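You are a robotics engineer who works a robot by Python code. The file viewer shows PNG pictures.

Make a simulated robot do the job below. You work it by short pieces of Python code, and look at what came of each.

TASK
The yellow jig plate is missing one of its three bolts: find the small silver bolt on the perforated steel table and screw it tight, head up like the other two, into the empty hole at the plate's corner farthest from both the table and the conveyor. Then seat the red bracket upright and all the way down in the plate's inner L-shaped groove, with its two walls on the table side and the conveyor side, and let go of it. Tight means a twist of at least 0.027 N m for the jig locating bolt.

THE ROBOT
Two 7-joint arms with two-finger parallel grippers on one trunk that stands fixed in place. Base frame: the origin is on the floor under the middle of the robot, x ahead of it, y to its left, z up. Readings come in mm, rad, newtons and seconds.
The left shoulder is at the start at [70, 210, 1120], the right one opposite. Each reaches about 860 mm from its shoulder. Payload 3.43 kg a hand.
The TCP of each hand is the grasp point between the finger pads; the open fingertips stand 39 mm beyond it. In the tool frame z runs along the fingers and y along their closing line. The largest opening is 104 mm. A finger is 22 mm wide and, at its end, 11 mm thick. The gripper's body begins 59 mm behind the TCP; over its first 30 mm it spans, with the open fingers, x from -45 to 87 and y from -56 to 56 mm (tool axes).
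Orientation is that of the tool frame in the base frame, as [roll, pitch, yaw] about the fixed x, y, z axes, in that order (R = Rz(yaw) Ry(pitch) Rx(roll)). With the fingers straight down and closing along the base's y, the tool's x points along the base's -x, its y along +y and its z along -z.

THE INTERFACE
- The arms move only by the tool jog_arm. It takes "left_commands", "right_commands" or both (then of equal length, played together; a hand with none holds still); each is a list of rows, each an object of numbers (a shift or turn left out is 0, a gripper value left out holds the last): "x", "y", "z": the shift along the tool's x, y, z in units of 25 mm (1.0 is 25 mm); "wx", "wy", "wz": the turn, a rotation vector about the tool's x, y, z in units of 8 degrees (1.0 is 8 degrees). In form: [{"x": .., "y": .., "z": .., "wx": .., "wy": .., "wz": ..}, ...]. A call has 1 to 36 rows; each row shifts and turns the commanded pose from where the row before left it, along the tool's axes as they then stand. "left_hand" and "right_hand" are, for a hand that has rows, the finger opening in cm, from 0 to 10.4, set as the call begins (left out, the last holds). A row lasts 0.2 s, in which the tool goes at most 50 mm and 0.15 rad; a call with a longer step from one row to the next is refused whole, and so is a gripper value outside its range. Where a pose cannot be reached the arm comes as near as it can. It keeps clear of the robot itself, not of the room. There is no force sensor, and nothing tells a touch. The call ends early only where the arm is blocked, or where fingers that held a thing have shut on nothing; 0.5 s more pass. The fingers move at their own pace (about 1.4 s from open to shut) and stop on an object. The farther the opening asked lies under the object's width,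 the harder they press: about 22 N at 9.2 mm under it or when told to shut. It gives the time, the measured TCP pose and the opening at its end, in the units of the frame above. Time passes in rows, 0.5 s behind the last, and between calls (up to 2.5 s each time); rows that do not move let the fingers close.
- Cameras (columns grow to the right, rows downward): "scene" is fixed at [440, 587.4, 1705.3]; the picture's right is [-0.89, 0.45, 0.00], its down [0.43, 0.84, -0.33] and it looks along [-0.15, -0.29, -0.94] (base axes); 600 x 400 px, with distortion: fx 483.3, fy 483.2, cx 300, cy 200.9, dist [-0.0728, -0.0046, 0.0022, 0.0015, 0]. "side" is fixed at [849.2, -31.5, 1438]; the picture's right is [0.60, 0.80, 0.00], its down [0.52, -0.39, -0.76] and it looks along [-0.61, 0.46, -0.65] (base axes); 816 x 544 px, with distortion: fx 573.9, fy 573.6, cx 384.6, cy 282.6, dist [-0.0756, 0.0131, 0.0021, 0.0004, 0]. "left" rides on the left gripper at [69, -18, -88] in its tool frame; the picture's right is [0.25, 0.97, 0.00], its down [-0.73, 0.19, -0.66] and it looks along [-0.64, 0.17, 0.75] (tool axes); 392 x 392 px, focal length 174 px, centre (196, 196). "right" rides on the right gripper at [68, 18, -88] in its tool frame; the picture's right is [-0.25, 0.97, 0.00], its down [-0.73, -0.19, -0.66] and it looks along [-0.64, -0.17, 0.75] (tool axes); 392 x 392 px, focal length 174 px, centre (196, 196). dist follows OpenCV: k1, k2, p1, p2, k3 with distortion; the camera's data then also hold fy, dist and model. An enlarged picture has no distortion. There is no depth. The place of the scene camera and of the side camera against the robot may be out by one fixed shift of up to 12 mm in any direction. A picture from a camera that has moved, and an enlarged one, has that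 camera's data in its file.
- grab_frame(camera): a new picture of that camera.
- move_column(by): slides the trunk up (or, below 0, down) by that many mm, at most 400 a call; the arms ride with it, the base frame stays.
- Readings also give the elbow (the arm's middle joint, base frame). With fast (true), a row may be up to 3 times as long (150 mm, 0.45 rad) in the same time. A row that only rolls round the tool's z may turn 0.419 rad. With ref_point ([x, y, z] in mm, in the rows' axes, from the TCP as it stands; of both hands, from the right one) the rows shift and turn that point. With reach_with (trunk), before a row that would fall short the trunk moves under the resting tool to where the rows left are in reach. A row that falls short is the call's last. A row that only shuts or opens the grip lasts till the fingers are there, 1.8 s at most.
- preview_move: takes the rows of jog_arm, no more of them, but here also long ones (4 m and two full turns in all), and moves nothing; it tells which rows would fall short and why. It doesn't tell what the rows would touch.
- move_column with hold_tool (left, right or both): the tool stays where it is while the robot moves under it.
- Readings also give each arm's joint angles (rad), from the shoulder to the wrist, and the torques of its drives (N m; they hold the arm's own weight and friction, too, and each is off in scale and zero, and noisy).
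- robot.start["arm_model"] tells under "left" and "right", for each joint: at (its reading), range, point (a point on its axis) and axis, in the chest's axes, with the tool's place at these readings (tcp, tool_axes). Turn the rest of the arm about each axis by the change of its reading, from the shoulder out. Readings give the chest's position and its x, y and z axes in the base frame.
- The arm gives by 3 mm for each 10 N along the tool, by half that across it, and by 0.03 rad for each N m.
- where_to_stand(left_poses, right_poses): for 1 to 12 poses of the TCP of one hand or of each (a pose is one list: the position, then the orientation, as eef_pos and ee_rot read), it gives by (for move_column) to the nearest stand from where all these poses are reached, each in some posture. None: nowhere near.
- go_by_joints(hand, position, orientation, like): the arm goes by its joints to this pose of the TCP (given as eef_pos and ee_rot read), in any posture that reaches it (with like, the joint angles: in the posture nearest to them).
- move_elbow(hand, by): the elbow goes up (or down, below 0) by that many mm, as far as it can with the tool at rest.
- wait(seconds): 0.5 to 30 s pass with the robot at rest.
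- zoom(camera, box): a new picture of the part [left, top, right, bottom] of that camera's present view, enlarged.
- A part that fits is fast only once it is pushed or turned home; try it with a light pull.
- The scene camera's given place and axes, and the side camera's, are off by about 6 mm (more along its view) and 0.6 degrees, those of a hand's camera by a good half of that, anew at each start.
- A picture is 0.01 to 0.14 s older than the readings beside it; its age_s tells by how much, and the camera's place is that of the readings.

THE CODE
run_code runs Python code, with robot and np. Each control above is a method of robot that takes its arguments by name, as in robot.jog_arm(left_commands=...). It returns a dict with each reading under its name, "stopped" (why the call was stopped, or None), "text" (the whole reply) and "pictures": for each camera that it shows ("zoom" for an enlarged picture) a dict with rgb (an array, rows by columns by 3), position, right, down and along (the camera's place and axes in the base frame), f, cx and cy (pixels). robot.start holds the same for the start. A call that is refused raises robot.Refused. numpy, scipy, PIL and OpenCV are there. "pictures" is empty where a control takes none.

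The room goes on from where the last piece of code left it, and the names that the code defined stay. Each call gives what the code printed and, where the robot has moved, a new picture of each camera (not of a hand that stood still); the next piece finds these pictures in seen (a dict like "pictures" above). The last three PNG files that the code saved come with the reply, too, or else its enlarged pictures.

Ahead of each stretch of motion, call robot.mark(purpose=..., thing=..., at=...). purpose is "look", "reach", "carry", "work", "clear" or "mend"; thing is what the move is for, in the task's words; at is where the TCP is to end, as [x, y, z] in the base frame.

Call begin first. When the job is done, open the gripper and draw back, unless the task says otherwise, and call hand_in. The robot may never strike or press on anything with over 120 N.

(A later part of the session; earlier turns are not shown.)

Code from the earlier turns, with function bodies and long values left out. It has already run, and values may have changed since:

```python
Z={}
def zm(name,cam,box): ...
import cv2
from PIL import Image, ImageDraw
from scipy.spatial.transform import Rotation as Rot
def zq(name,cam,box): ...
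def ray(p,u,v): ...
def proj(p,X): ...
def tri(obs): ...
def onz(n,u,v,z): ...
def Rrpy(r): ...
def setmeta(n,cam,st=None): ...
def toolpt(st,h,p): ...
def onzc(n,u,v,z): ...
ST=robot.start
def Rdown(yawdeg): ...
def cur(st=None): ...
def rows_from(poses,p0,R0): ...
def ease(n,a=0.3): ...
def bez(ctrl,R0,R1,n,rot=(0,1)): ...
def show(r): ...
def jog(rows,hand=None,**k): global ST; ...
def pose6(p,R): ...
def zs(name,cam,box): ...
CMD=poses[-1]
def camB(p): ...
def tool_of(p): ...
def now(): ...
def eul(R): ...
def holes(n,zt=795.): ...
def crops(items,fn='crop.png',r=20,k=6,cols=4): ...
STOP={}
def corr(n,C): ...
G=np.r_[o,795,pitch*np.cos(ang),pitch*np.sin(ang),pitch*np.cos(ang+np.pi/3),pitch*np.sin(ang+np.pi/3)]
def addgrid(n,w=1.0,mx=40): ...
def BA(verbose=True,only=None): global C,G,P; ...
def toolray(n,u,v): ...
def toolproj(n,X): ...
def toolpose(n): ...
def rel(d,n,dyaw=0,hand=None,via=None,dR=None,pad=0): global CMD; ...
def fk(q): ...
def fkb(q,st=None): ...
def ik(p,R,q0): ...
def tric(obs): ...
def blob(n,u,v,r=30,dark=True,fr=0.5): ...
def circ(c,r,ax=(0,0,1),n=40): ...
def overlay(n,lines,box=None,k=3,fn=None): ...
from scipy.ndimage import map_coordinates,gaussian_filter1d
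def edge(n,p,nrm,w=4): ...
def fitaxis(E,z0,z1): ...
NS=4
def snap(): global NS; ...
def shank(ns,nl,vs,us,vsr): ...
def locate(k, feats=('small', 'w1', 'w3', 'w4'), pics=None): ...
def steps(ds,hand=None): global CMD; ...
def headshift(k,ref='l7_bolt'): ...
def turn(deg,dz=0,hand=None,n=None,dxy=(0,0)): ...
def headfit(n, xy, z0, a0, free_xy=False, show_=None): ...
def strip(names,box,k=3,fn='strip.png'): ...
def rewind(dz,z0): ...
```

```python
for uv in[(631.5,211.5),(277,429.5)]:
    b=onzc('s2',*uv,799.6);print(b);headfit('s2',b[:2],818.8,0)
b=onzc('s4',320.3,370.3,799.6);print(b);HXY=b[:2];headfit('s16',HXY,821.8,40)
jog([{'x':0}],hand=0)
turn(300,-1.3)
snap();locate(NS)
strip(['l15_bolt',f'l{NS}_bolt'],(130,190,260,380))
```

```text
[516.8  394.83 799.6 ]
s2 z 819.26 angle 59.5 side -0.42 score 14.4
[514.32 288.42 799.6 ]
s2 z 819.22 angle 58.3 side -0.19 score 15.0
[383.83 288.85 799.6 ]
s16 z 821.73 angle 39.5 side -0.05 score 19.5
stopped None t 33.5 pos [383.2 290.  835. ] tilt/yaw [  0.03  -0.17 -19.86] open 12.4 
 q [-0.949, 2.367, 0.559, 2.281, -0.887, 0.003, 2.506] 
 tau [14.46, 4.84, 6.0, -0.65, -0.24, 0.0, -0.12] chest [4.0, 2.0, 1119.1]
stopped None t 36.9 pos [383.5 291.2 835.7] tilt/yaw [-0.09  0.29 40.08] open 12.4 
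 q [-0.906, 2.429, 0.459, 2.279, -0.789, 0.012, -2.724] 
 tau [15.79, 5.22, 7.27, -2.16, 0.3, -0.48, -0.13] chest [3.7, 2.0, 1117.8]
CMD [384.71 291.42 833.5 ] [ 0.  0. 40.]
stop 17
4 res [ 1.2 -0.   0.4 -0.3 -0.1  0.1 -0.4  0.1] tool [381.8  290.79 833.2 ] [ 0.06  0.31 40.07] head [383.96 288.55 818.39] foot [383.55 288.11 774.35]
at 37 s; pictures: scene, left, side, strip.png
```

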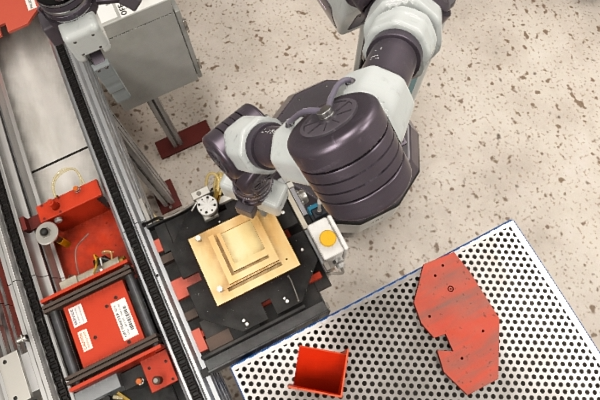

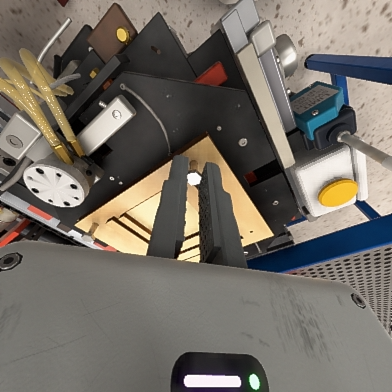

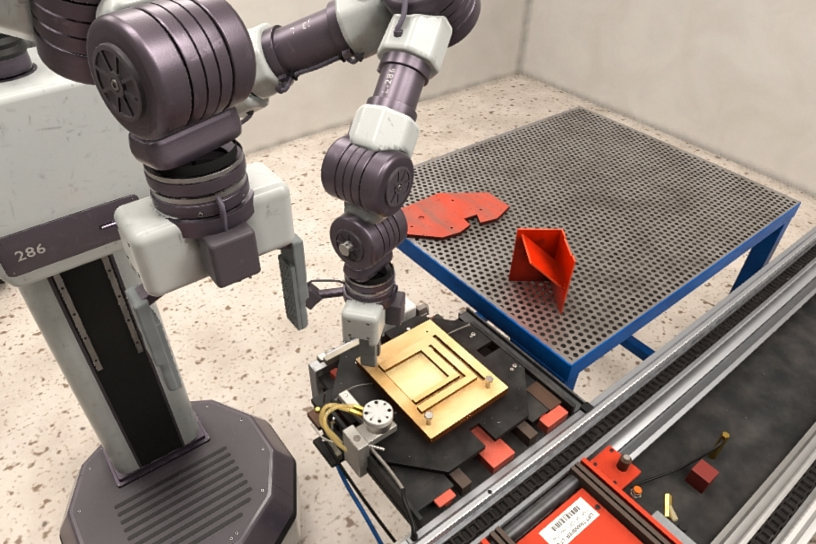

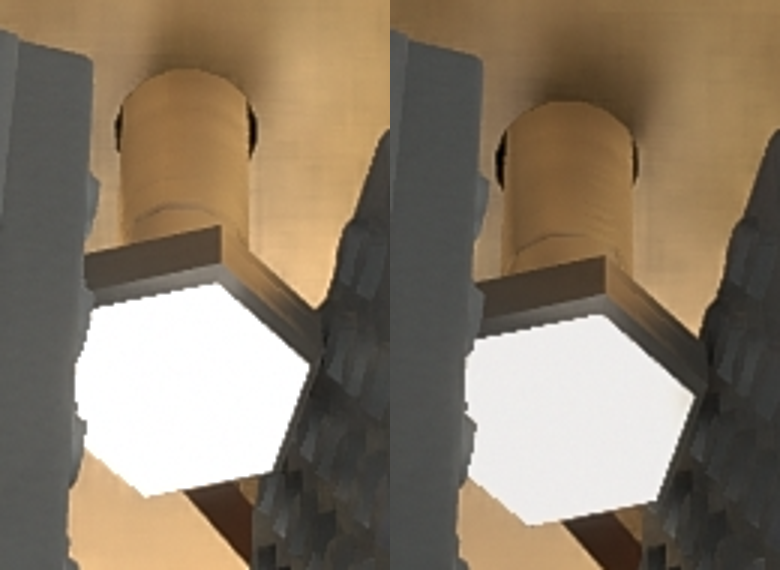

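```python
def rewind(dz,z0):
    jog([{'x':0}],hand=2.0);assert ST['left_opening']>17
    turn(-300,dz);snap();locate(NS);return headfit(f's{NS}',HXY,z0,40,show_='o1.png')
z,a=rewind(1.5,820.9)
if abs(z-820.9)<0.2 and abs(a-39.5)<3:
    jog([{'x':0}],hand=0)
    turn(300,-1.1)
    snap();locate(NS)
strip(['l17_bolt',f'l{NS}_bolt'],(130,190,260,380))
```

```text
stopped None t 37.6 pos [383.9 289.4 835.1] tilt/yaw [ 0.09 -0.23 39.97] open 19.9 
 q [-0.904, 2.435, 0.459, 2.283, -0.792, 0.007, -2.719] 
 tau [14.84, 4.72, 5.3, -0.66, -0.12, 0.02, -0.03] chest [3.9, 1.7, 1117.9]
stopped None t 40.9 pos [384.5 290.  835.6] tilt/yaw [ -0.03  -0.11 -19.63] open 19.9 
 q [-0.944, 2.374, 0.548, 2.279, -0.878, 0.003, 2.513] 
 tau [14.99, 5.15, 5.8, -1.22, -0.18, 0.14, -0.14] chest [3.9, 1.7, 1119.6]
CMD [384.71 291.42 835.  ] [  0.   0. -20.]
stop 18
2 res [ 0.   0.3 -0.  -0.4] tool [385.46 292.66 834.23] [ -0.04   0.03 -19.67] head [384.67 289.61 819.44] foot [384.27 289.6  775.39]
s18 z 820.94 angle 38.3 side -0.06 score 19.2
stopped None t 41.7 pos [384.  289.7 835.5] tilt/yaw [ -0.09  -0.06 -20.14] open 12.5 
 q [-0.944, 2.374, 0.548, 2.279, -0.878, 0.005, 2.503] 
 tau [14.47, 5.29, 6.19, -1.68, -0.23, -0.16, -0.12] chest [3.7, 1.7, 1119.5]
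stopped None t 45.1 pos [383.3 290.2 834.4] tilt/yaw [ 0.26 -0.06 39.91] open 12.5 
 q [-0.908, 2.436, 0.457, 2.279, -0.787, 0.007, -2.723] 
 tau [14.45, 5.26, 5.56, -0.98, 0.59, 0.04, -0.13] chest [3.5, 1.9, 1119.2]
CMD [384.71 291.42 833.9 ] [ 0.  0. 40.]
stop 19
4 res [ 1.  -0.1  0.5 -0.2 -0.2  0.1 -0.3  0.1] tool [381.88 290.59 834.55] [ 0.16  0.16 39.96] head [384.04 288.39 819.74] foot [383.67 288.09 775.69]
at 45 s; pictures: scene, side, o1.png, strip.png
```

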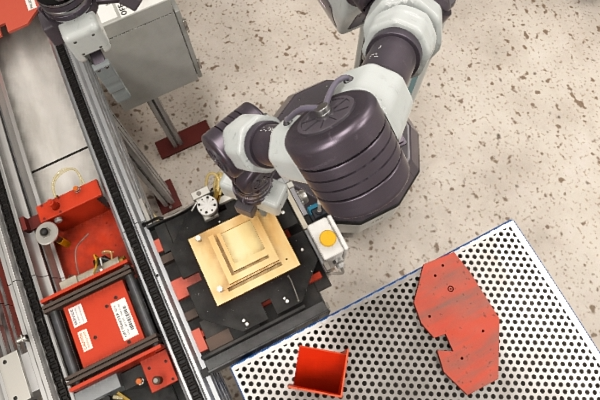

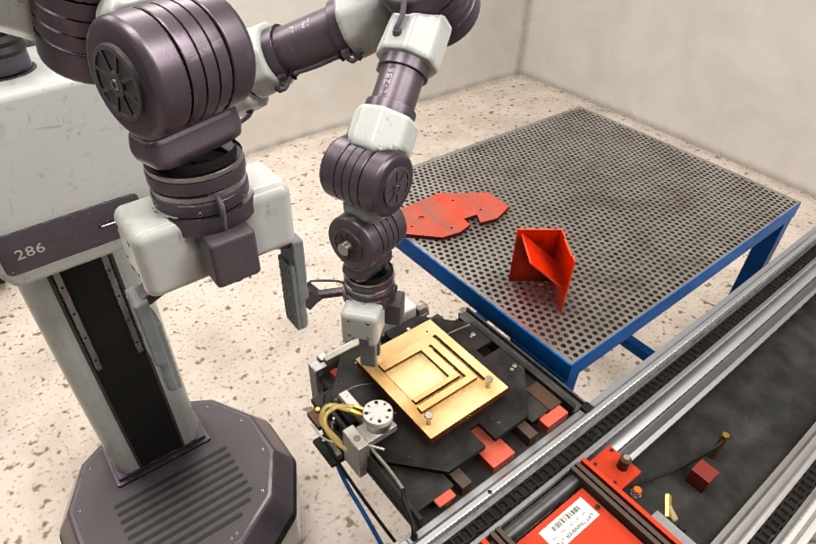

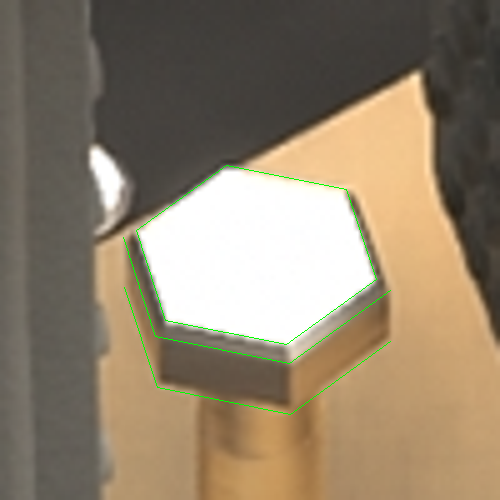

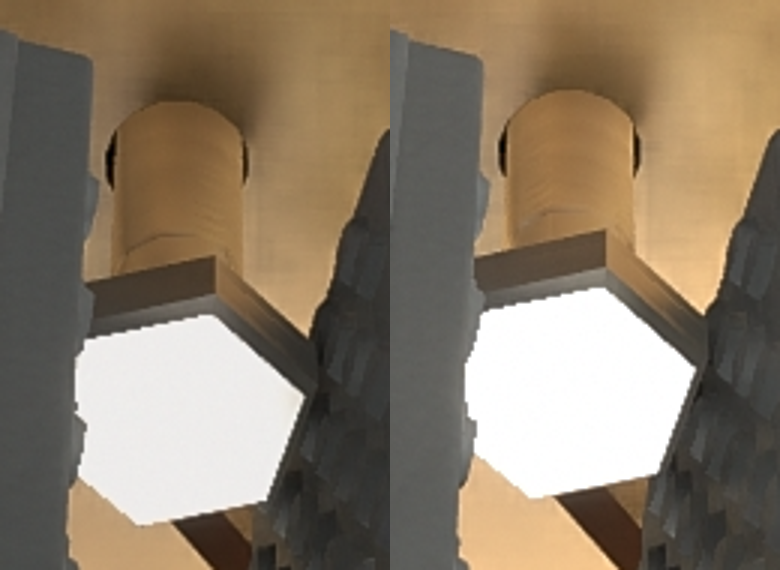

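```python
from scipy.optimize import minimize
def handhex(n):
    im=cv2.GaussianBlur(Z[n]['rgb'].astype(np.float32),(0,0),0.8);gx=cv2.Sobel(im,-1,1,0);gy=cv2.Sobel(im,-1,0,1);t=np.linspace(.1,.9,11)[:,None]
    def sc(x):
        a=np.radians(x[2]*10+60*np.arange(7));U=np.c_[np.cos(a),np.sin(a)];hexa=lambda r,z:np.c_[x[:2]+r*U,np.full(7,z)]
        T,M,B=[toolproj(n,h) for h in(hexa(5.72,14.3),hexa(6.35,14.9),hexa(6.35,18.1))];L=[]
        for i in range(6):
            L.append(T[i:i+2])
            if (U[i]+U[i+1])@[1,-.25]>0.3: L+=[M[i:i+2],B[i:i+2]]
        uv=np.concatenate([l[0]+t*(l[1]-l[0]) for l in L]);N=np.concatenate([np.tile((l[1]-l[0])[::-1]*[1,-1]/np.linalg.norm(l[1]-l[0]),(len(t),1)) for l in L])
        m=uv.astype(np.float32)[None];a_=cv2.remap(gx,m,None,cv2.INTER_LINEAR)[0];b_=cv2.remap(gy,m,None,cv2.INTER_LINEAR)[0]
        return -np.sqrt(np.linalg.norm(a_*N[:,:1]+b_*N[:,1:],axis=1)).mean()
    c=sorted((np.array([x,y,a/10]) for x in np.arange(-2.4,1.7,.4) for y in np.arange(-3.8,-1.7,.4) for a in range(-30,30,5)),key=sc)[:5]
    s=min((minimize(sc,b,method='Nelder-Mead',options={'initial_simplex':np.r_[[b],b+0.2*np.eye(3)]}) for b in c),key=lambda s:s.fun)
    print(n,'xy',s.x[:2],'angle in hand %.1f'%(s.x[2]*10),'score %.1f'%-s.fun);return s.x[2]*10
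for k in(11,12,13,14,15,16,17,18,19): handhex(f'l{k}_bolt')
z,a=rewind(0.6,820.1);handhex(f'l{NS}_bolt')
if abs(z-820.1)<0.15 and abs(a-38.3)<3:
    jog([{'x':0}],hand=0)
    turn(205,-0.8)
    snap();handhex(f'l{NS}_bolt')
strip(['l19_bolt',f'l{NS}_bolt'],(130,190,260,380))
```

```text
l11_bolt xy [-0.1  -2.47] angle in hand -4.5 score 10.7
l12_bolt xy [-0.57 -3.14] angle in hand 2.1 score 7.9
l13_bolt xy [-0.5  -3.07] angle in hand 1.7 score 16.0
l14_bolt xy [-0.82 -3.03] angle in hand 1.8 score 16.2
l15_bolt xy [-0.38 -2.94] angle in hand 2.6 score 16.3
l16_bolt xy [-1.41 -2.81] angle in hand 1.3 score 15.7
l17_bolt xy [-1.92 -2.77] angle in hand 1.9 score 16.1
l18_bolt xy [-0.43 -3.59] angle in hand 0.9 score 14.6
l19_bolt xy [-0.58 -3.1 ] angle in hand 1.9 score 15.9
stopped None t 45.8 pos [384.2 289.2 835.3] tilt/yaw [ 0.15  0.   39.85] open 19.9 
 q [-0.911, 2.438, 0.457, 2.279, -0.785, 0.005, -2.723] 
 tau [14.88, 4.41, 5.22, -0.72, -0.19, -0.01, -0.04] chest [3.9, 1.6, 1119.2]
stopped None t 49.1 pos [383.1 290.2 835.3] tilt/yaw [  0.03  -0.11 -19.86] open 19.9 
 q [-0.953, 2.372, 0.555, 2.276, -0.881, 0.002, 2.508] 
 tau [13.87, 5.53, 5.68, -1.19, -0.03, 0.16, -0.14] chest [3.9, 1.6, 1119.4]
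CMD [384.71 291.42 834.5 ] [  0.   0. -20.]
stop 20
2 res [-0.  -0.1  0.   0.1] tool [385.59 292.46 833.81] [ -0.01  -0.   -19.75] head [384.81 289.42 819.01] foot [384.43 289.42 774.96]
s20 z 820.07 angle 39.4 side -0.05 score 18.7
l20_bolt xy [-0.47 -3.5 ] angle in hand 2.2 score 15.4
stopped None t 49.9 pos [384.9 289.8 834.7] tilt/yaw [ -0.26   0.17 -19.86] open 12.4 
 q [-0.955, 2.372, 0.555, 2.276, -0.881, 0.003, 2.508] 
 tau [14.06, 5.52, 6.42, -1.63, -0.06, -0.05, -0.13] chest [3.8, 1.8, 1119.4]
stopped None t 52.3 pos [384.2 290.2 833.2] tilt/yaw [  0.38  -0.17 134.97] open 12.4 
 q [-0.922, 2.414, 0.489, 2.272, -0.819, 0.014, -1.072] 
 tau [14.73, 4.76, 5.97, -2.03, -0.14, -0.33, -0.09] chest [3.5, 1.9, 1118.6]
CMD [384.71 291.42 833.7 ] [  0.   0. 135.]
stop 21
l21_bolt xy [-1.26 -2.92] angle in hand 1.9 score 13.2
at 52 s; pictures: scene, left, side, o1.png, strip.png
```

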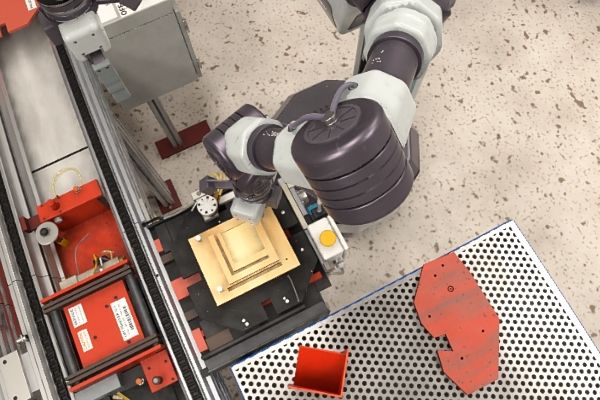

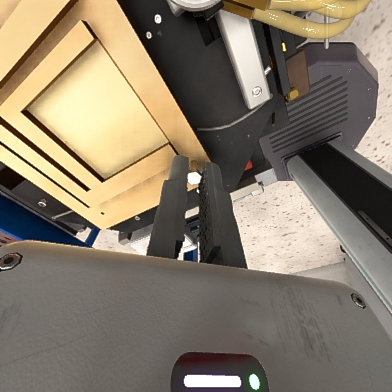

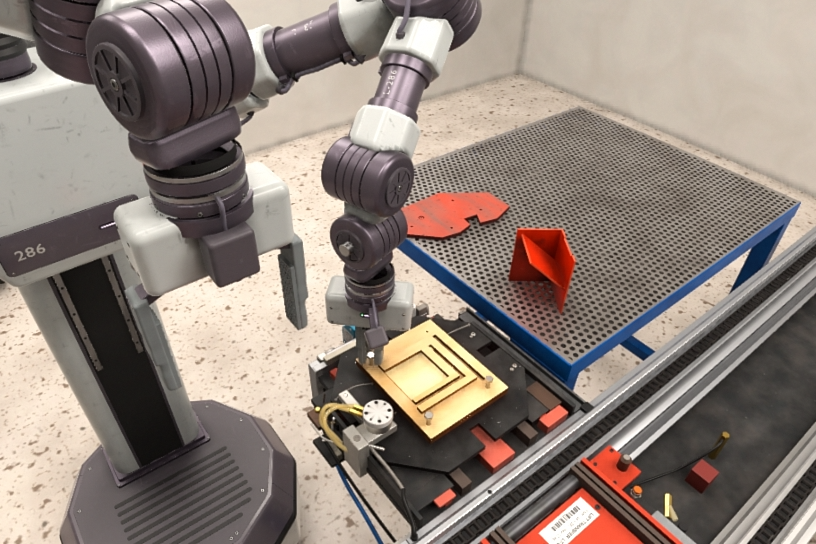

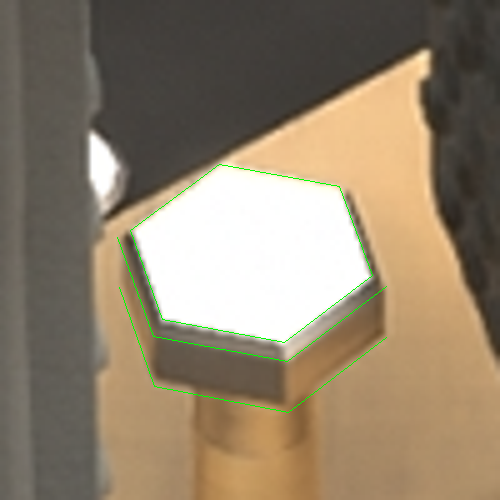

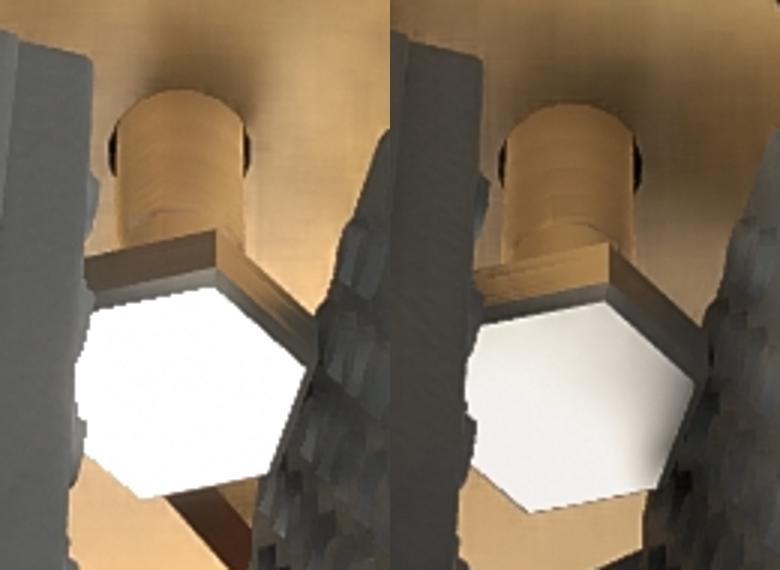

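```python
for i in range(3):
    turn(35,-0.1);snap();a=handhex(f'l{NS}_bolt')
    if abs(a-1.9)>4 or ST['stopped'] or ST['left_opening']>13.1 or ST['left_joint torques'][6]<-0.25: break
strip(['l21_bolt',f'l{NS}_bolt'],(130,190,260,380))
```

```text
stopped None t 53.2 pos [383.8 290.  833.1] tilt/yaw [-0.09  0.   99.96] open 12.4 
 q [-0.913, 2.424, 0.469, 2.283, -0.799, 0.0, -1.676] 
 tau [14.31, 4.55, 5.7, -0.06, 0.26, 0.22, -0.02] chest [4.3, 2.8, 1118.1]
CMD [384.71 291.42 833.6 ] [  0.   0. 100.]
stop 22
l22_bolt xy [-1.28 -2.96] angle in hand 1.6 score 8.8
stopped None t 54.0 pos [383.8 290.1 833. ] tilt/yaw [-0.03  0.29 64.84] open 12.4 
 q [-0.916, 2.424, 0.468, 2.278, -0.796, 0.003, -2.292] 
 tau [15.33, 4.8, 5.93, -1.46, 0.27, -0.13, -0.08] chest [4.3, 2.7, 1119.6]
CMD [384.71 291.42 833.5 ] [ 0.  0. 65.]
stop 23
l23_bolt xy [-1.31 -2.96] angle in hand 2.5 score 10.4
stopped None t 54.7 pos [383.9 290.2 832.9] tilt/yaw [-0.09  0.11 29.89] open 12.4 
 q [-0.908, 2.436, 0.447, 2.278, -0.777, 0.005, -2.902] 
 tau [15.65, 5.69, 6.46, -1.59, -0.03, -0.48, -0.04] chest [4.5, 2.8, 1119.5]
CMD [384.71 291.42 833.4 ] [ 0.  0. 30.]
stop 24
l24_bolt xy [-1.27 -2.89] angle in hand 3.2 score 15.7
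at 55 s; pictures: scene, left, side, strip.png
```

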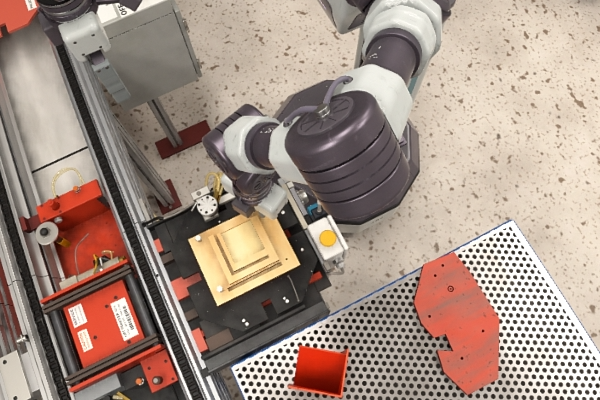

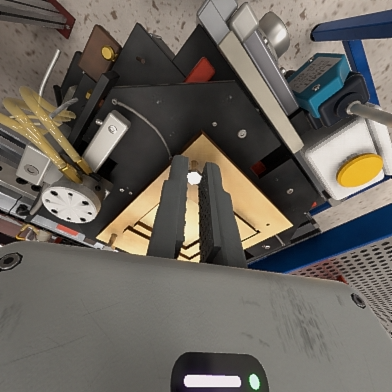

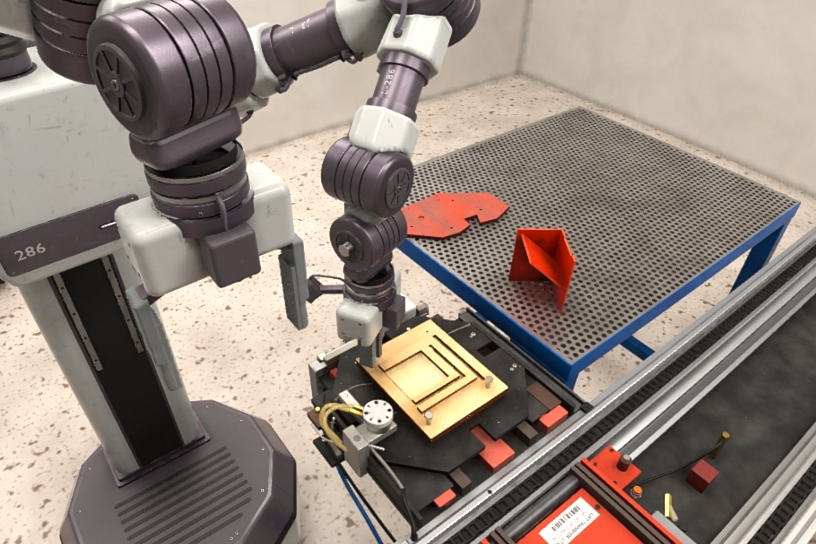

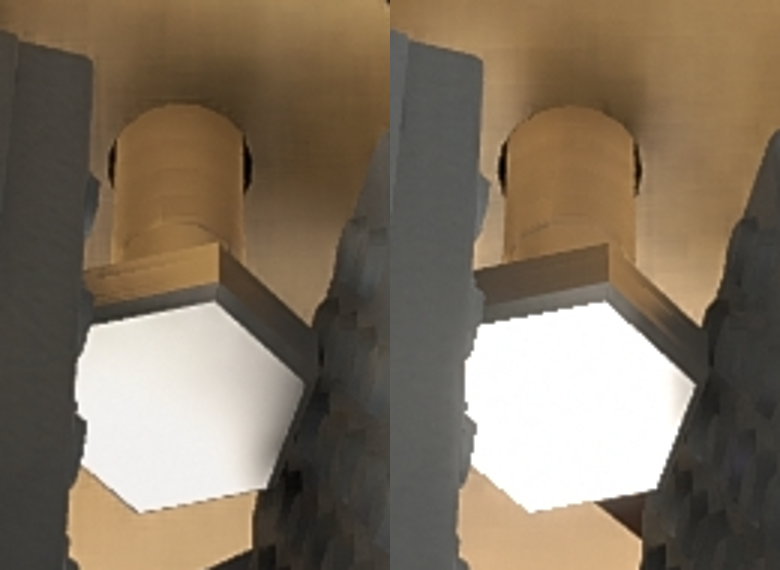

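```python
z,a=rewind(0.5,819.2);a0=handhex(f'l{NS}_bolt')
jog([{'x':0}],hand=0)
for i in range(7):
    turn(42,-0.15);snap();a=handhex(f'l{NS}_bolt')
    if abs(a-a0)>4 or ST['stopped'] or ST['left_opening']>13.1 or ST['left_joint torques'][6]<-0.25: break
strip(['l24_bolt',f'l{NS-1}_bolt',f'l{NS}_bolt'],(130,190,260,380))
```

```text
stopped None t 55.5 pos [385.  289.9 834. ] tilt/yaw [-0.09  0.11 29.89] open 19.8 
 q [-0.904, 2.436, 0.449, 2.276, -0.777, 0.01, -2.902] 
 tau [14.25, 4.78, 5.1, -0.87, -0.18, 0.03, -0.04] chest [4.5, 2.5, 1119.6]
stopped None t 58.8 pos [383.5 290.  832.8] tilt/yaw [ -0.03  -0.06 -29.66] open 19.8 
 q [-0.956, 2.374, 0.559, 2.283, -0.881, -0.007, 2.344] 
 tau [14.47, 5.02, 5.85, -0.57, -0.09, 0.02, -0.1] chest [4.5, 2.7, 1119.9]
CMD [384.71 291.42 833.9 ] [  0.   0. -30.]
stop 25
2 res [ 0.1  0.2 -0.1 -0.3] tool [385.38 291.23 831.23] [  0.03  -0.06 -29.6 ] head [384.11 288.37 816.43] foot [383.8  288.44 772.38]
s25 z 819.19 angle 28.0 side -0.01 score 19.3
l25_bolt xy [-1.25 -2.18] angle in hand 3.0 score 13.9
stopped None t 59.6 pos [383.3 289.6 833.2] tilt/yaw [  0.03  -0.06 -30.06] open 12.5 
 q [-0.958, 2.374, 0.557, 2.279, -0.881, -0.005, 2.332] 
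 tau [13.8, 5.19, 6.52, -0.19, 0.21, 0.26, -0.06] chest [4.7, 3.0, 1119.8]
stopped None t 60.6 pos [383.  289.6 833.1] tilt/yaw [ -0.09  -0.23 -71.88] open 12.5 
 q [-0.944, 2.382, 0.531, 2.281, -0.857, -0.005, 1.602] 
 tau [15.08, 5.43, 5.55, -0.42, -0.59, 0.05, -0.15] chest [4.6, 2.8, 1120.4]
CMD [384.71 291.42 833.75] [  0.   0. -72.]
stop 26
l26_bolt xy [-0.92 -2.89] angle in hand 3.7 score 7.1
stopped None t 61.8 pos [383.7 290.5 833.3] tilt/yaw [   0.21   -0.23 -114.05] open 12.5 
 q [-0.946, 2.382, 0.527, 2.278, -0.852, -0.005, 0.859] 
 tau [14.26, 5.31, 4.58, -1.13, -1.33, -0.25, -0.11] chest [4.4, 1.6, 1119.8]
CMD [384.71 291.42 833.6 ] [   0.    0. -114.]
stop 27
l27_bolt xy [-0.83 -2.73] angle in hand 3.3 score 8.1
stopped None t 62.9 pos [383.6 290.4 833.2] tilt/yaw [  -0.03    0.06 -155.99] open 12.5 
 q [-0.937, 2.402, 0.503, 2.278, -0.831, -0.003, 0.134] 
 tau [15.09, 4.62, 5.4, -1.44, -0.05, -0.26, -0.06] chest [4.5, 1.9, 1119.8]
CMD [384.71 291.42 833.45] [   0.    0. -156.]
stop 28
l28_bolt xy [-0.89 -2.87] angle in hand 3.6 score 9.4
stopped None t 63.8 pos [383.8 290.7 833.1] tilt/yaw [  0.09  -0.17 161.89] open 12.5 
 q [-0.927, 2.41, 0.492, 2.276, -0.822, 0.007, -0.6] 
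 tau [15.25, 5.07, 5.88, -1.68, 0.16, -0.24, -0.06] chest [4.8, 2.1, 1117.7]
CMD [384.71 291.42 833.3 ] [  0.   0. 162.]
stop 29
l29_bolt xy [-0.89 -2.81] angle in hand 4.3 score 15.6
stopped None t 64.9 pos [383.9 290.8 833. ] tilt/yaw [ -0.03   0.   119.78] open 12.5 
 q [-0.929, 2.412, 0.489, 2.278, -0.817, -0.002, -1.333] 
 tau [14.91, 5.25, 6.26, -1.48, 0.23, -0.26, -0.12] chest [3.2, 2.2, 1118.9]
CMD [384.71 291.42 833.15] [  0.   0. 120.]
stop 30
l30_bolt xy [-0.89 -2.77] angle in hand 5.7 score 9.5
stopped None t 65.8 pos [384.2 290.8 832.9] tilt/yaw [ 0.03 -0.17 78.01] open 12.5 
 q [-0.92, 2.428, 0.464, 2.276, -0.794, 0.0, -2.061] 
 tau [14.98, 5.36, 6.08, -1.24, 0.47, -0.23, -0.1] chest [3.2, 2.3, 1118.9]
CMD [384.71 291.42 833.  ] [ 0.  0. 78.]
stop 31
l31_bolt xy [-0.94 -2.88] angle in hand 3.6 score 9.6
stopped None t 66.8 pos [384.5 290.3 832.4] tilt/yaw [ 0.21  0.34 36.07] open 11.5 
 q [-0.92, 2.435, 0.461, 2.272, -0.789, 0.009, -2.796] 
 tau [15.27, 5.55, 6.73, -2.18, 0.48, -0.75, -0.01] chest [2.8, 2.2, 1119.0]
CMD [384.71 291.42 832.85] [ 0.  0. 36.]
stop 32
l32_bolt xy [-2.04 -2.8 ] angle in hand -22.6 score 15.9
at 67 s; pictures: scene, left, side, o1.png, strip.png
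```

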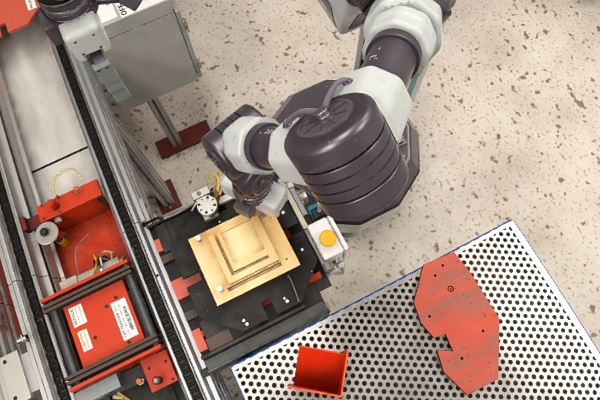

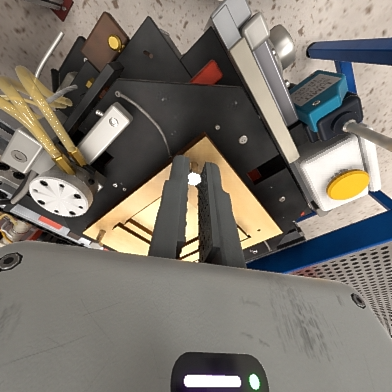

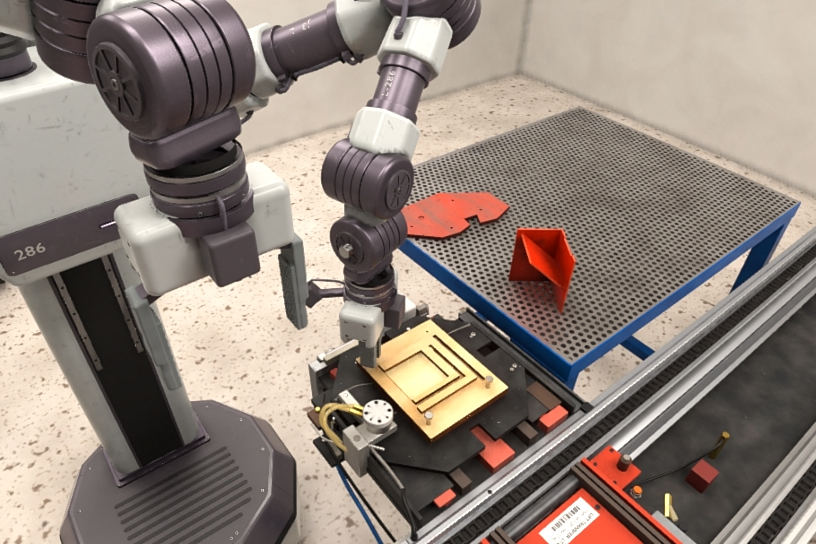

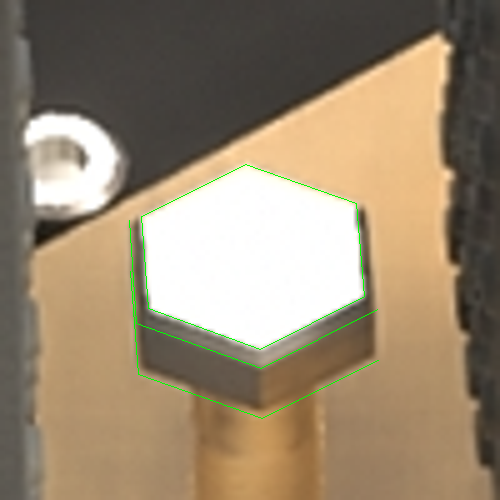

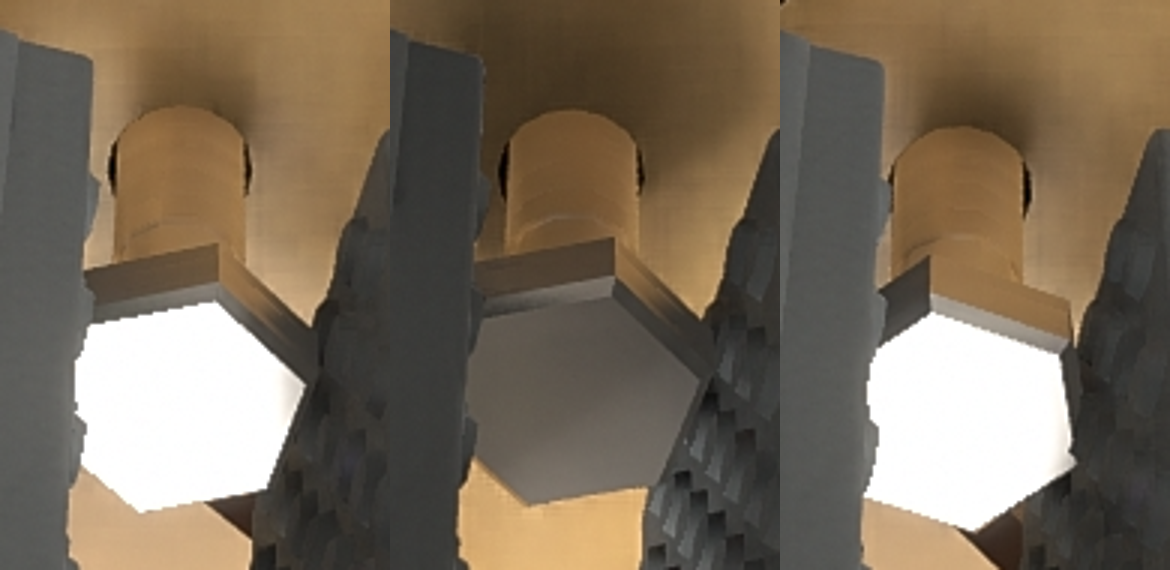

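```python
pv=robot.preview_move(left_commands=[{'wz':0.5},{'wz':0.6}])['text'];print(pv)
if pv.startswith('every'):
    turn(8.8,0);snap();a=handhex(f'l{NS}_bolt')
    strip([f'l{NS-1}_bolt',f'l{NS}_bolt'],(130,190,260,380))
```

```text
every row is in reach
stopped None t 67.7 pos [384.6 290.6 832.3] tilt/yaw [ 0.09 -0.06 27.42] open 10.8 
 q [-0.916, 2.436, 0.456, 2.278, -0.784, -0.002, -2.943] 
 tau [15.38, 4.97, 6.69, -1.07, 0.83, -0.23, -0.23] chest [3.0, 2.4, 1119.0]
CMD [384.71 291.42 832.85] [ 0.   0.  27.2]
stop 33
l33_bolt xy [-1.42 -2.8 ] angle in hand -31.0 score 12.7
at 68 s; pictures: scene, left, side, strip.png
```

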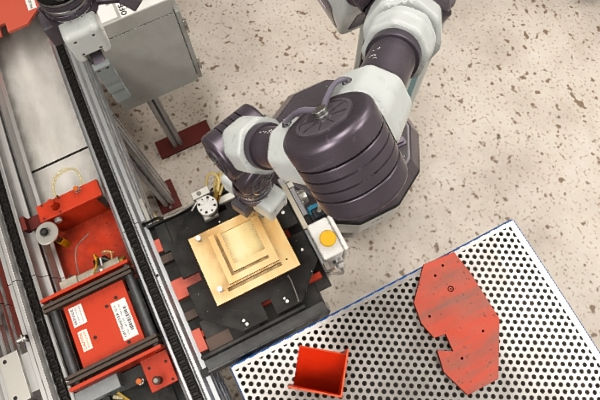

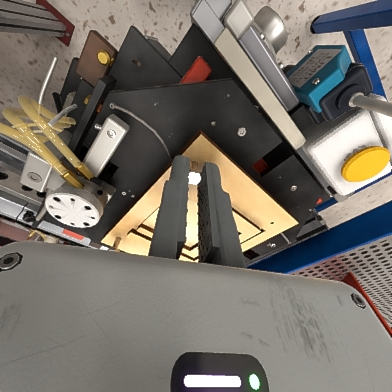

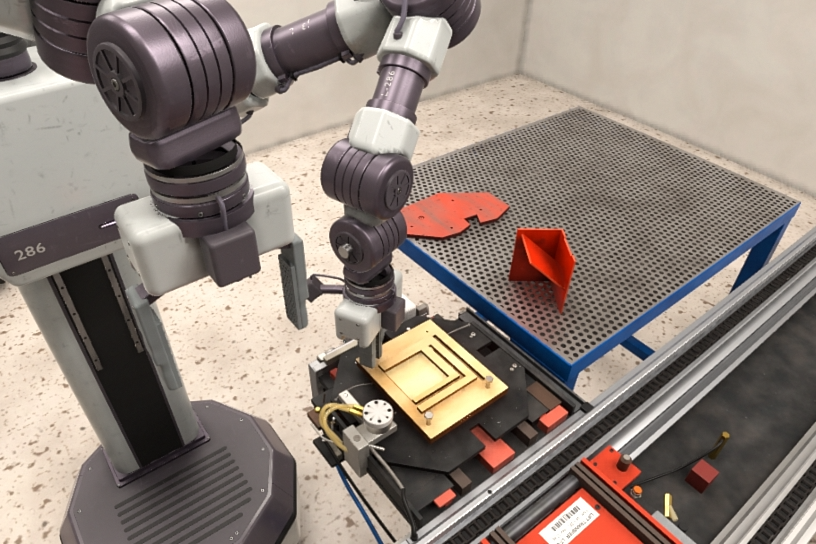

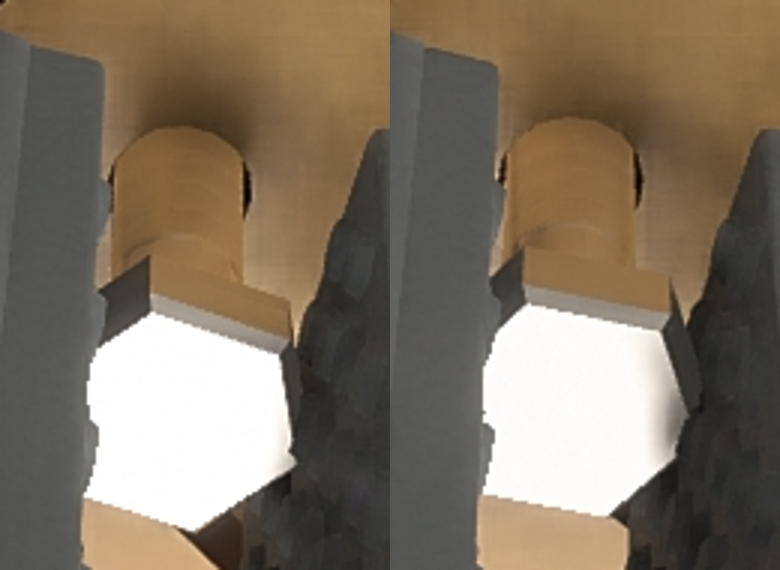

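```python
for i in range(3):
    r=robot.wait(seconds=0.5);print(r['left_joint torques'],r['left_opening'])
zs('c_br2','scene',[268,334,368,400]);zs('s_br2','side',[472,220,616,316])
```

```text
[15.12, 5.12, 6.69, -1.34, 0.81, -0.23, -0.2] 10.8
[14.8, 5.07, 7.04, -1.28, 0.77, -0.26, -0.2] 10.8
[15.13, 5.0, 6.71, -1.0, 0.76, -0.23, -0.17] 10.8
at 69 s; pictures: scene, side, 208_zoom.png, 209_zoom.png
```

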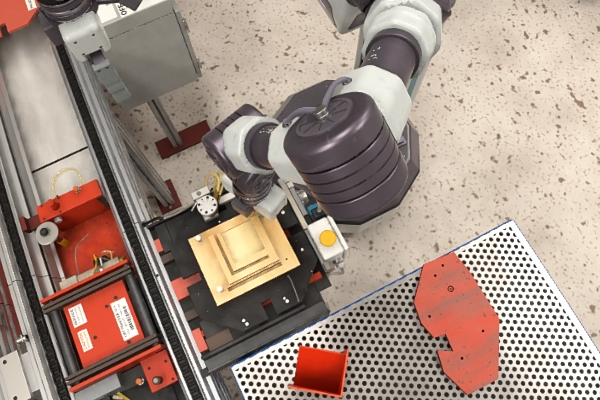

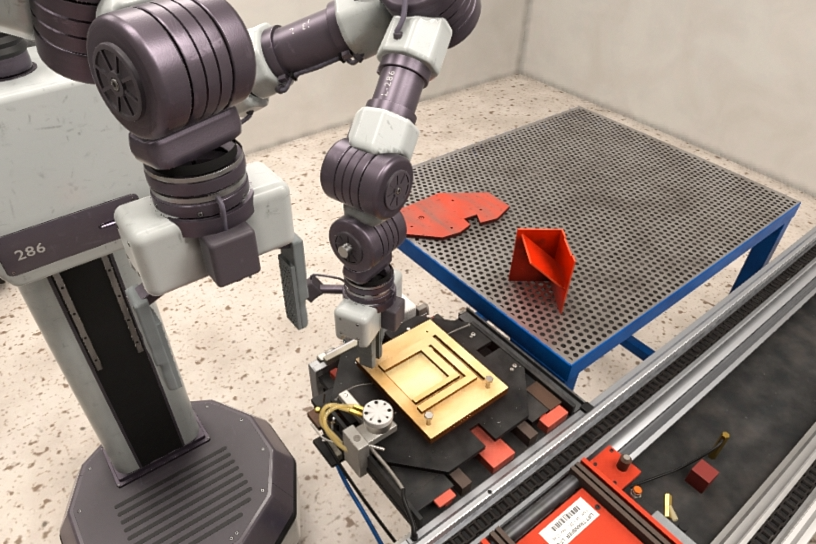

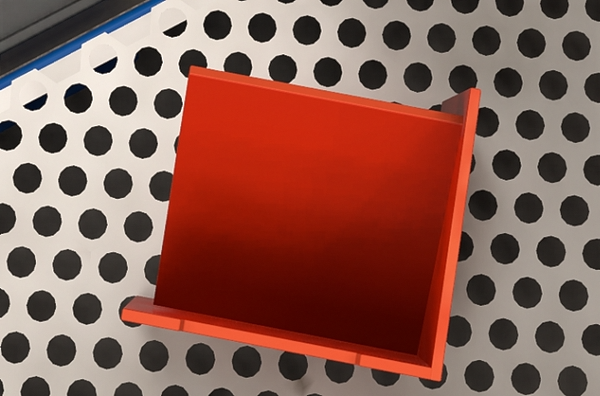

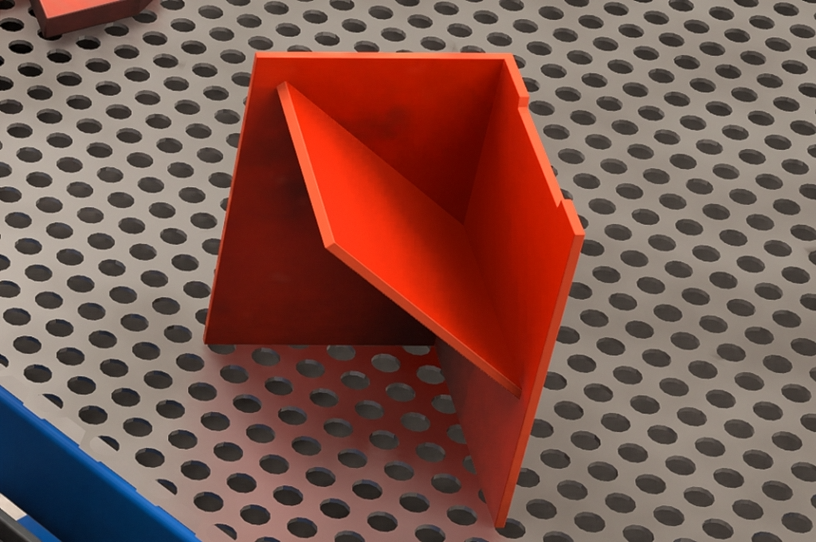

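```python
BP={'corner':[(441,381),(511,53)],'Aout':[(480,89),(255,53)],'Ain':[(470,88),(256,57)],'Bout':[(121,320),(584,235)],'Bin':[(123,308),(574,236)],
'n1':[(355,365),(528,94)],'n2':[(181,331),(571,199)],'sfree':[(189,73),(334,243)],'sA':[(463,124),(285,82)],'sB':[(154,306),(521,390)]}
W={}
for k,(a_,b_) in BP.items(): W[k],e=tric([('c_br2',*a_),('s_br2',*b_)]);print(k,W[k],e)
eA=W['Aout']-W['corner'];eB=W['Bout']-W['corner'];print(np.degrees(np.arctan2(eA[1],eA[0])),np.degrees(np.arctan2(eB[1],eB[0])),np.linalg.norm(eA),np.linalg.norm(eB))
th=(np.degrees(np.arctan2(eA[1],eA[0]))+180+np.degrees(np.arctan2(eB[1],eB[0]))+90)/2;print('yaw from seated',th)
Rb=Rot.from_euler('z',th,degrees=True).as_matrix();pb=np.r_[W['corner'][:2],G[2]]
for k in W: print(k,Rb.T@(W[k]-pb))
for uv in[(205,344),(496,527),(504,527)]: print(Rb.T@(onzc('s_br2',*uv,G[2])-pb))
for k in['g1','g2','g3','g4','g5','g6','r3','i1']: print(k,P[k])
for n,uv in[('s1',(506,196)),('s1',(685,391)),('s2',(201,316)),('s2',(208,343)),('s2',(238,371))]:
    print(n,uv,onzc(n,*uv,799.6))
```

```text
corner [409.08 652.76 902.38] [0.0, 0.0]
Aout [364.94 593.5  902.28] [0.1, 0.1]
Ain [367.06 591.91 902.65] [0.1, 0.1]
Bout [476.93 601.58 902.27] [0.2, 0.2]
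Bin [475.3  599.27 902.03] [0.0, 0.0]
n1 [426.95 638.85 903.97] [0.5, 0.5]
n2 [464.3  611.28 902.29] [0.1, 0.1]
sfree [432.95 553.91 894.13] [0.0, 0.0]
sA [372.71 599.46 893.99] [0.1, 0.1]
sB [469.86 603.55 841.46] [0.3, 0.3]
-126.67715623778398 -37.02790759470228 73.89265858726314 84.9883122566434
yaw from seated 53.14746808375688
corner [  0.     0.   108.04]
Aout [-73.89  -0.23 107.94]
Ain [-73.89  -2.87 108.32]
Bout [ -0.26 -84.99 107.93]
Bin [ -3.08 -85.07 107.69]
n1 [ -0.41 -22.64 109.63]
n2 [ -0.07 -69.06 107.95]
sfree [-64.78 -78.38  99.79]
sA [-64.46  -2.86  99.65]
sB [ -2.92 -78.15  47.12]
[-73.29  -2.09   0.  ]
[ -2.25 -84.26   0.  ]
[  0.07 -84.25   0.  ]
g1 [409.79 380.69 805.44]
g2 [486.5  380.65 805.37]
g3 [480.33 374.65 805.1 ]
g4 [480.09 294.14 805.29]
g5 [486.9  290.81 805.09]
g6 [497.1  291.05 805.26]
r3 [409.61 361.8  805.29]
i1 [472.65 361.63 805.37]
s1 (506, 196) [409.28 381.33 799.6 ]
s1 (685, 391) [480.54 374.75 799.6 ]
s2 (201, 316) [480.16 294.48 799.6 ]
s2 (208, 343) [486.98 290.99 799.6 ]
s2 (238, 371) [497.   291.52 799.6 ]
at 69 s; pictures: none, as the robot has not moved
```

```python
OFF=np.array([0.1,2.4,-0.8])
gw=pb+Rb@np.array([-1.5,-31,0]);hov=np.r_[gw[:2],940]+OFF
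dy=(th+90)-eul(CMD[1])[2];print(gw,hov,dy)
p0,R0=CMD;R1=Rot.from_euler('z',dy,degrees=True).as_matrix()@R0
poses=bez([p0,p0+[0,0,90],p0+[0,0,170],hov+[0,-20,45],hov+[0,0,55],hov],R0,R1,24)
s=ease(24);q=np.clip((s-0.03)/0.94,0,1);poses=[(p,Rot.from_euler('z',dy*a,degrees=True).as_matrix()@R0) for (p,_),a in zip(poses,q)]
rows=rows_from(poses,p0,R0);print(np.array([p for p,_ in poses]),max(abs(r['wz']) for r in rows)*8)
pv=robot.preview_move(left_commands=rows)['text'];print(pv)
if pv.startswith('every'):
    robot.mark(purpose='clear',thing='small silver bolt',at=[384.5,290,833])
    jog([{'x':0}],hand=2.0);assert ST['left_opening']>17
    snap();handhex(f'l{NS}_bolt')
    robot.mark(purpose='reach',thing='red bracket',at=[float(v) for v in hov])
    jog(rows+[{'x':0}]);CMD=poses[-1]
    NS+=1
    zs(f's{NS}','side',[320,305,450,391]);headfit(f's{NS}',HXY,818.5,0)
    zs(f'l{NS}_a','left',[90,40,310,260]);STOP[f'l{NS}_a']=NS
    zs(f's{NS}_br','side',[450,180,650,313]);print(NS)
```

```text
[432.99 632.97 794.34] [433.09 635.37 939.2 ] 115.94746808375696
[[384.71 291.42 835.5 ]
 [384.72 291.46 843.27]
 [384.77 291.83 855.77]
 [385.03 293.54 872.34]
 [385.77 298.52 891.69]
 [387.31 308.92 911.44]
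 [389.67 324.95 928.77]
 [392.56 344.57 942.43]
 [395.7  366.04 952.92]
 [398.98 388.5  961.03]
 [402.32 411.52 967.36]
 [405.7  434.88 972.28]
 [409.09 458.45 976.05]
 [412.48 482.16 978.82]
 [415.85 505.96 980.68]
 [419.21 529.82 981.63]
 [422.53 553.7  981.57]
 [425.76 577.22 980.25]
 [428.71 599.22 977.19]
 [431.15 618.15 971.4 ]
 [432.66 630.88 961.16]
 [433.05 634.84 949.47]
 [433.09 635.34 941.79]
 [433.09 635.37 939.2 ]] 6.57248
every row is in reach
stopped None t 69.9 pos [385.4 289.  832.5] tilt/yaw [ 0.09  0.06 27.36] open 19.8 
 q [-0.916, 2.436, 0.456, 2.274, -0.782, 0.002, -2.944] 
 tau [14.88, 4.27, 5.19, -0.77, -0.13, 0.02, -0.07] chest [3.3, 2.2, 1119.0]
stop 34
l34_bolt xy [-0.47 -1.48] angle in hand -31.4 score 18.2
stopped None t 74.9 pos [433.1 634.7 938.7] tilt/yaw [ -0.21   0.11 142.99] open 19.8 
 q [-0.716, 2.168, 0.159, 1.14, -1.14, 0.658, -2.225] 
 tau [14.09, 13.49, 5.19, -4.37, -0.12, -0.03, -0.07] chest [4.3, 3.9, 1120.7]
s35 z 818.43 angle 59.1 side 0.02 score 15.0
35
at 75 s; pictures: scene, left, side, 217_zoom.png, 218_zoom.png, 219_zoom.png
```

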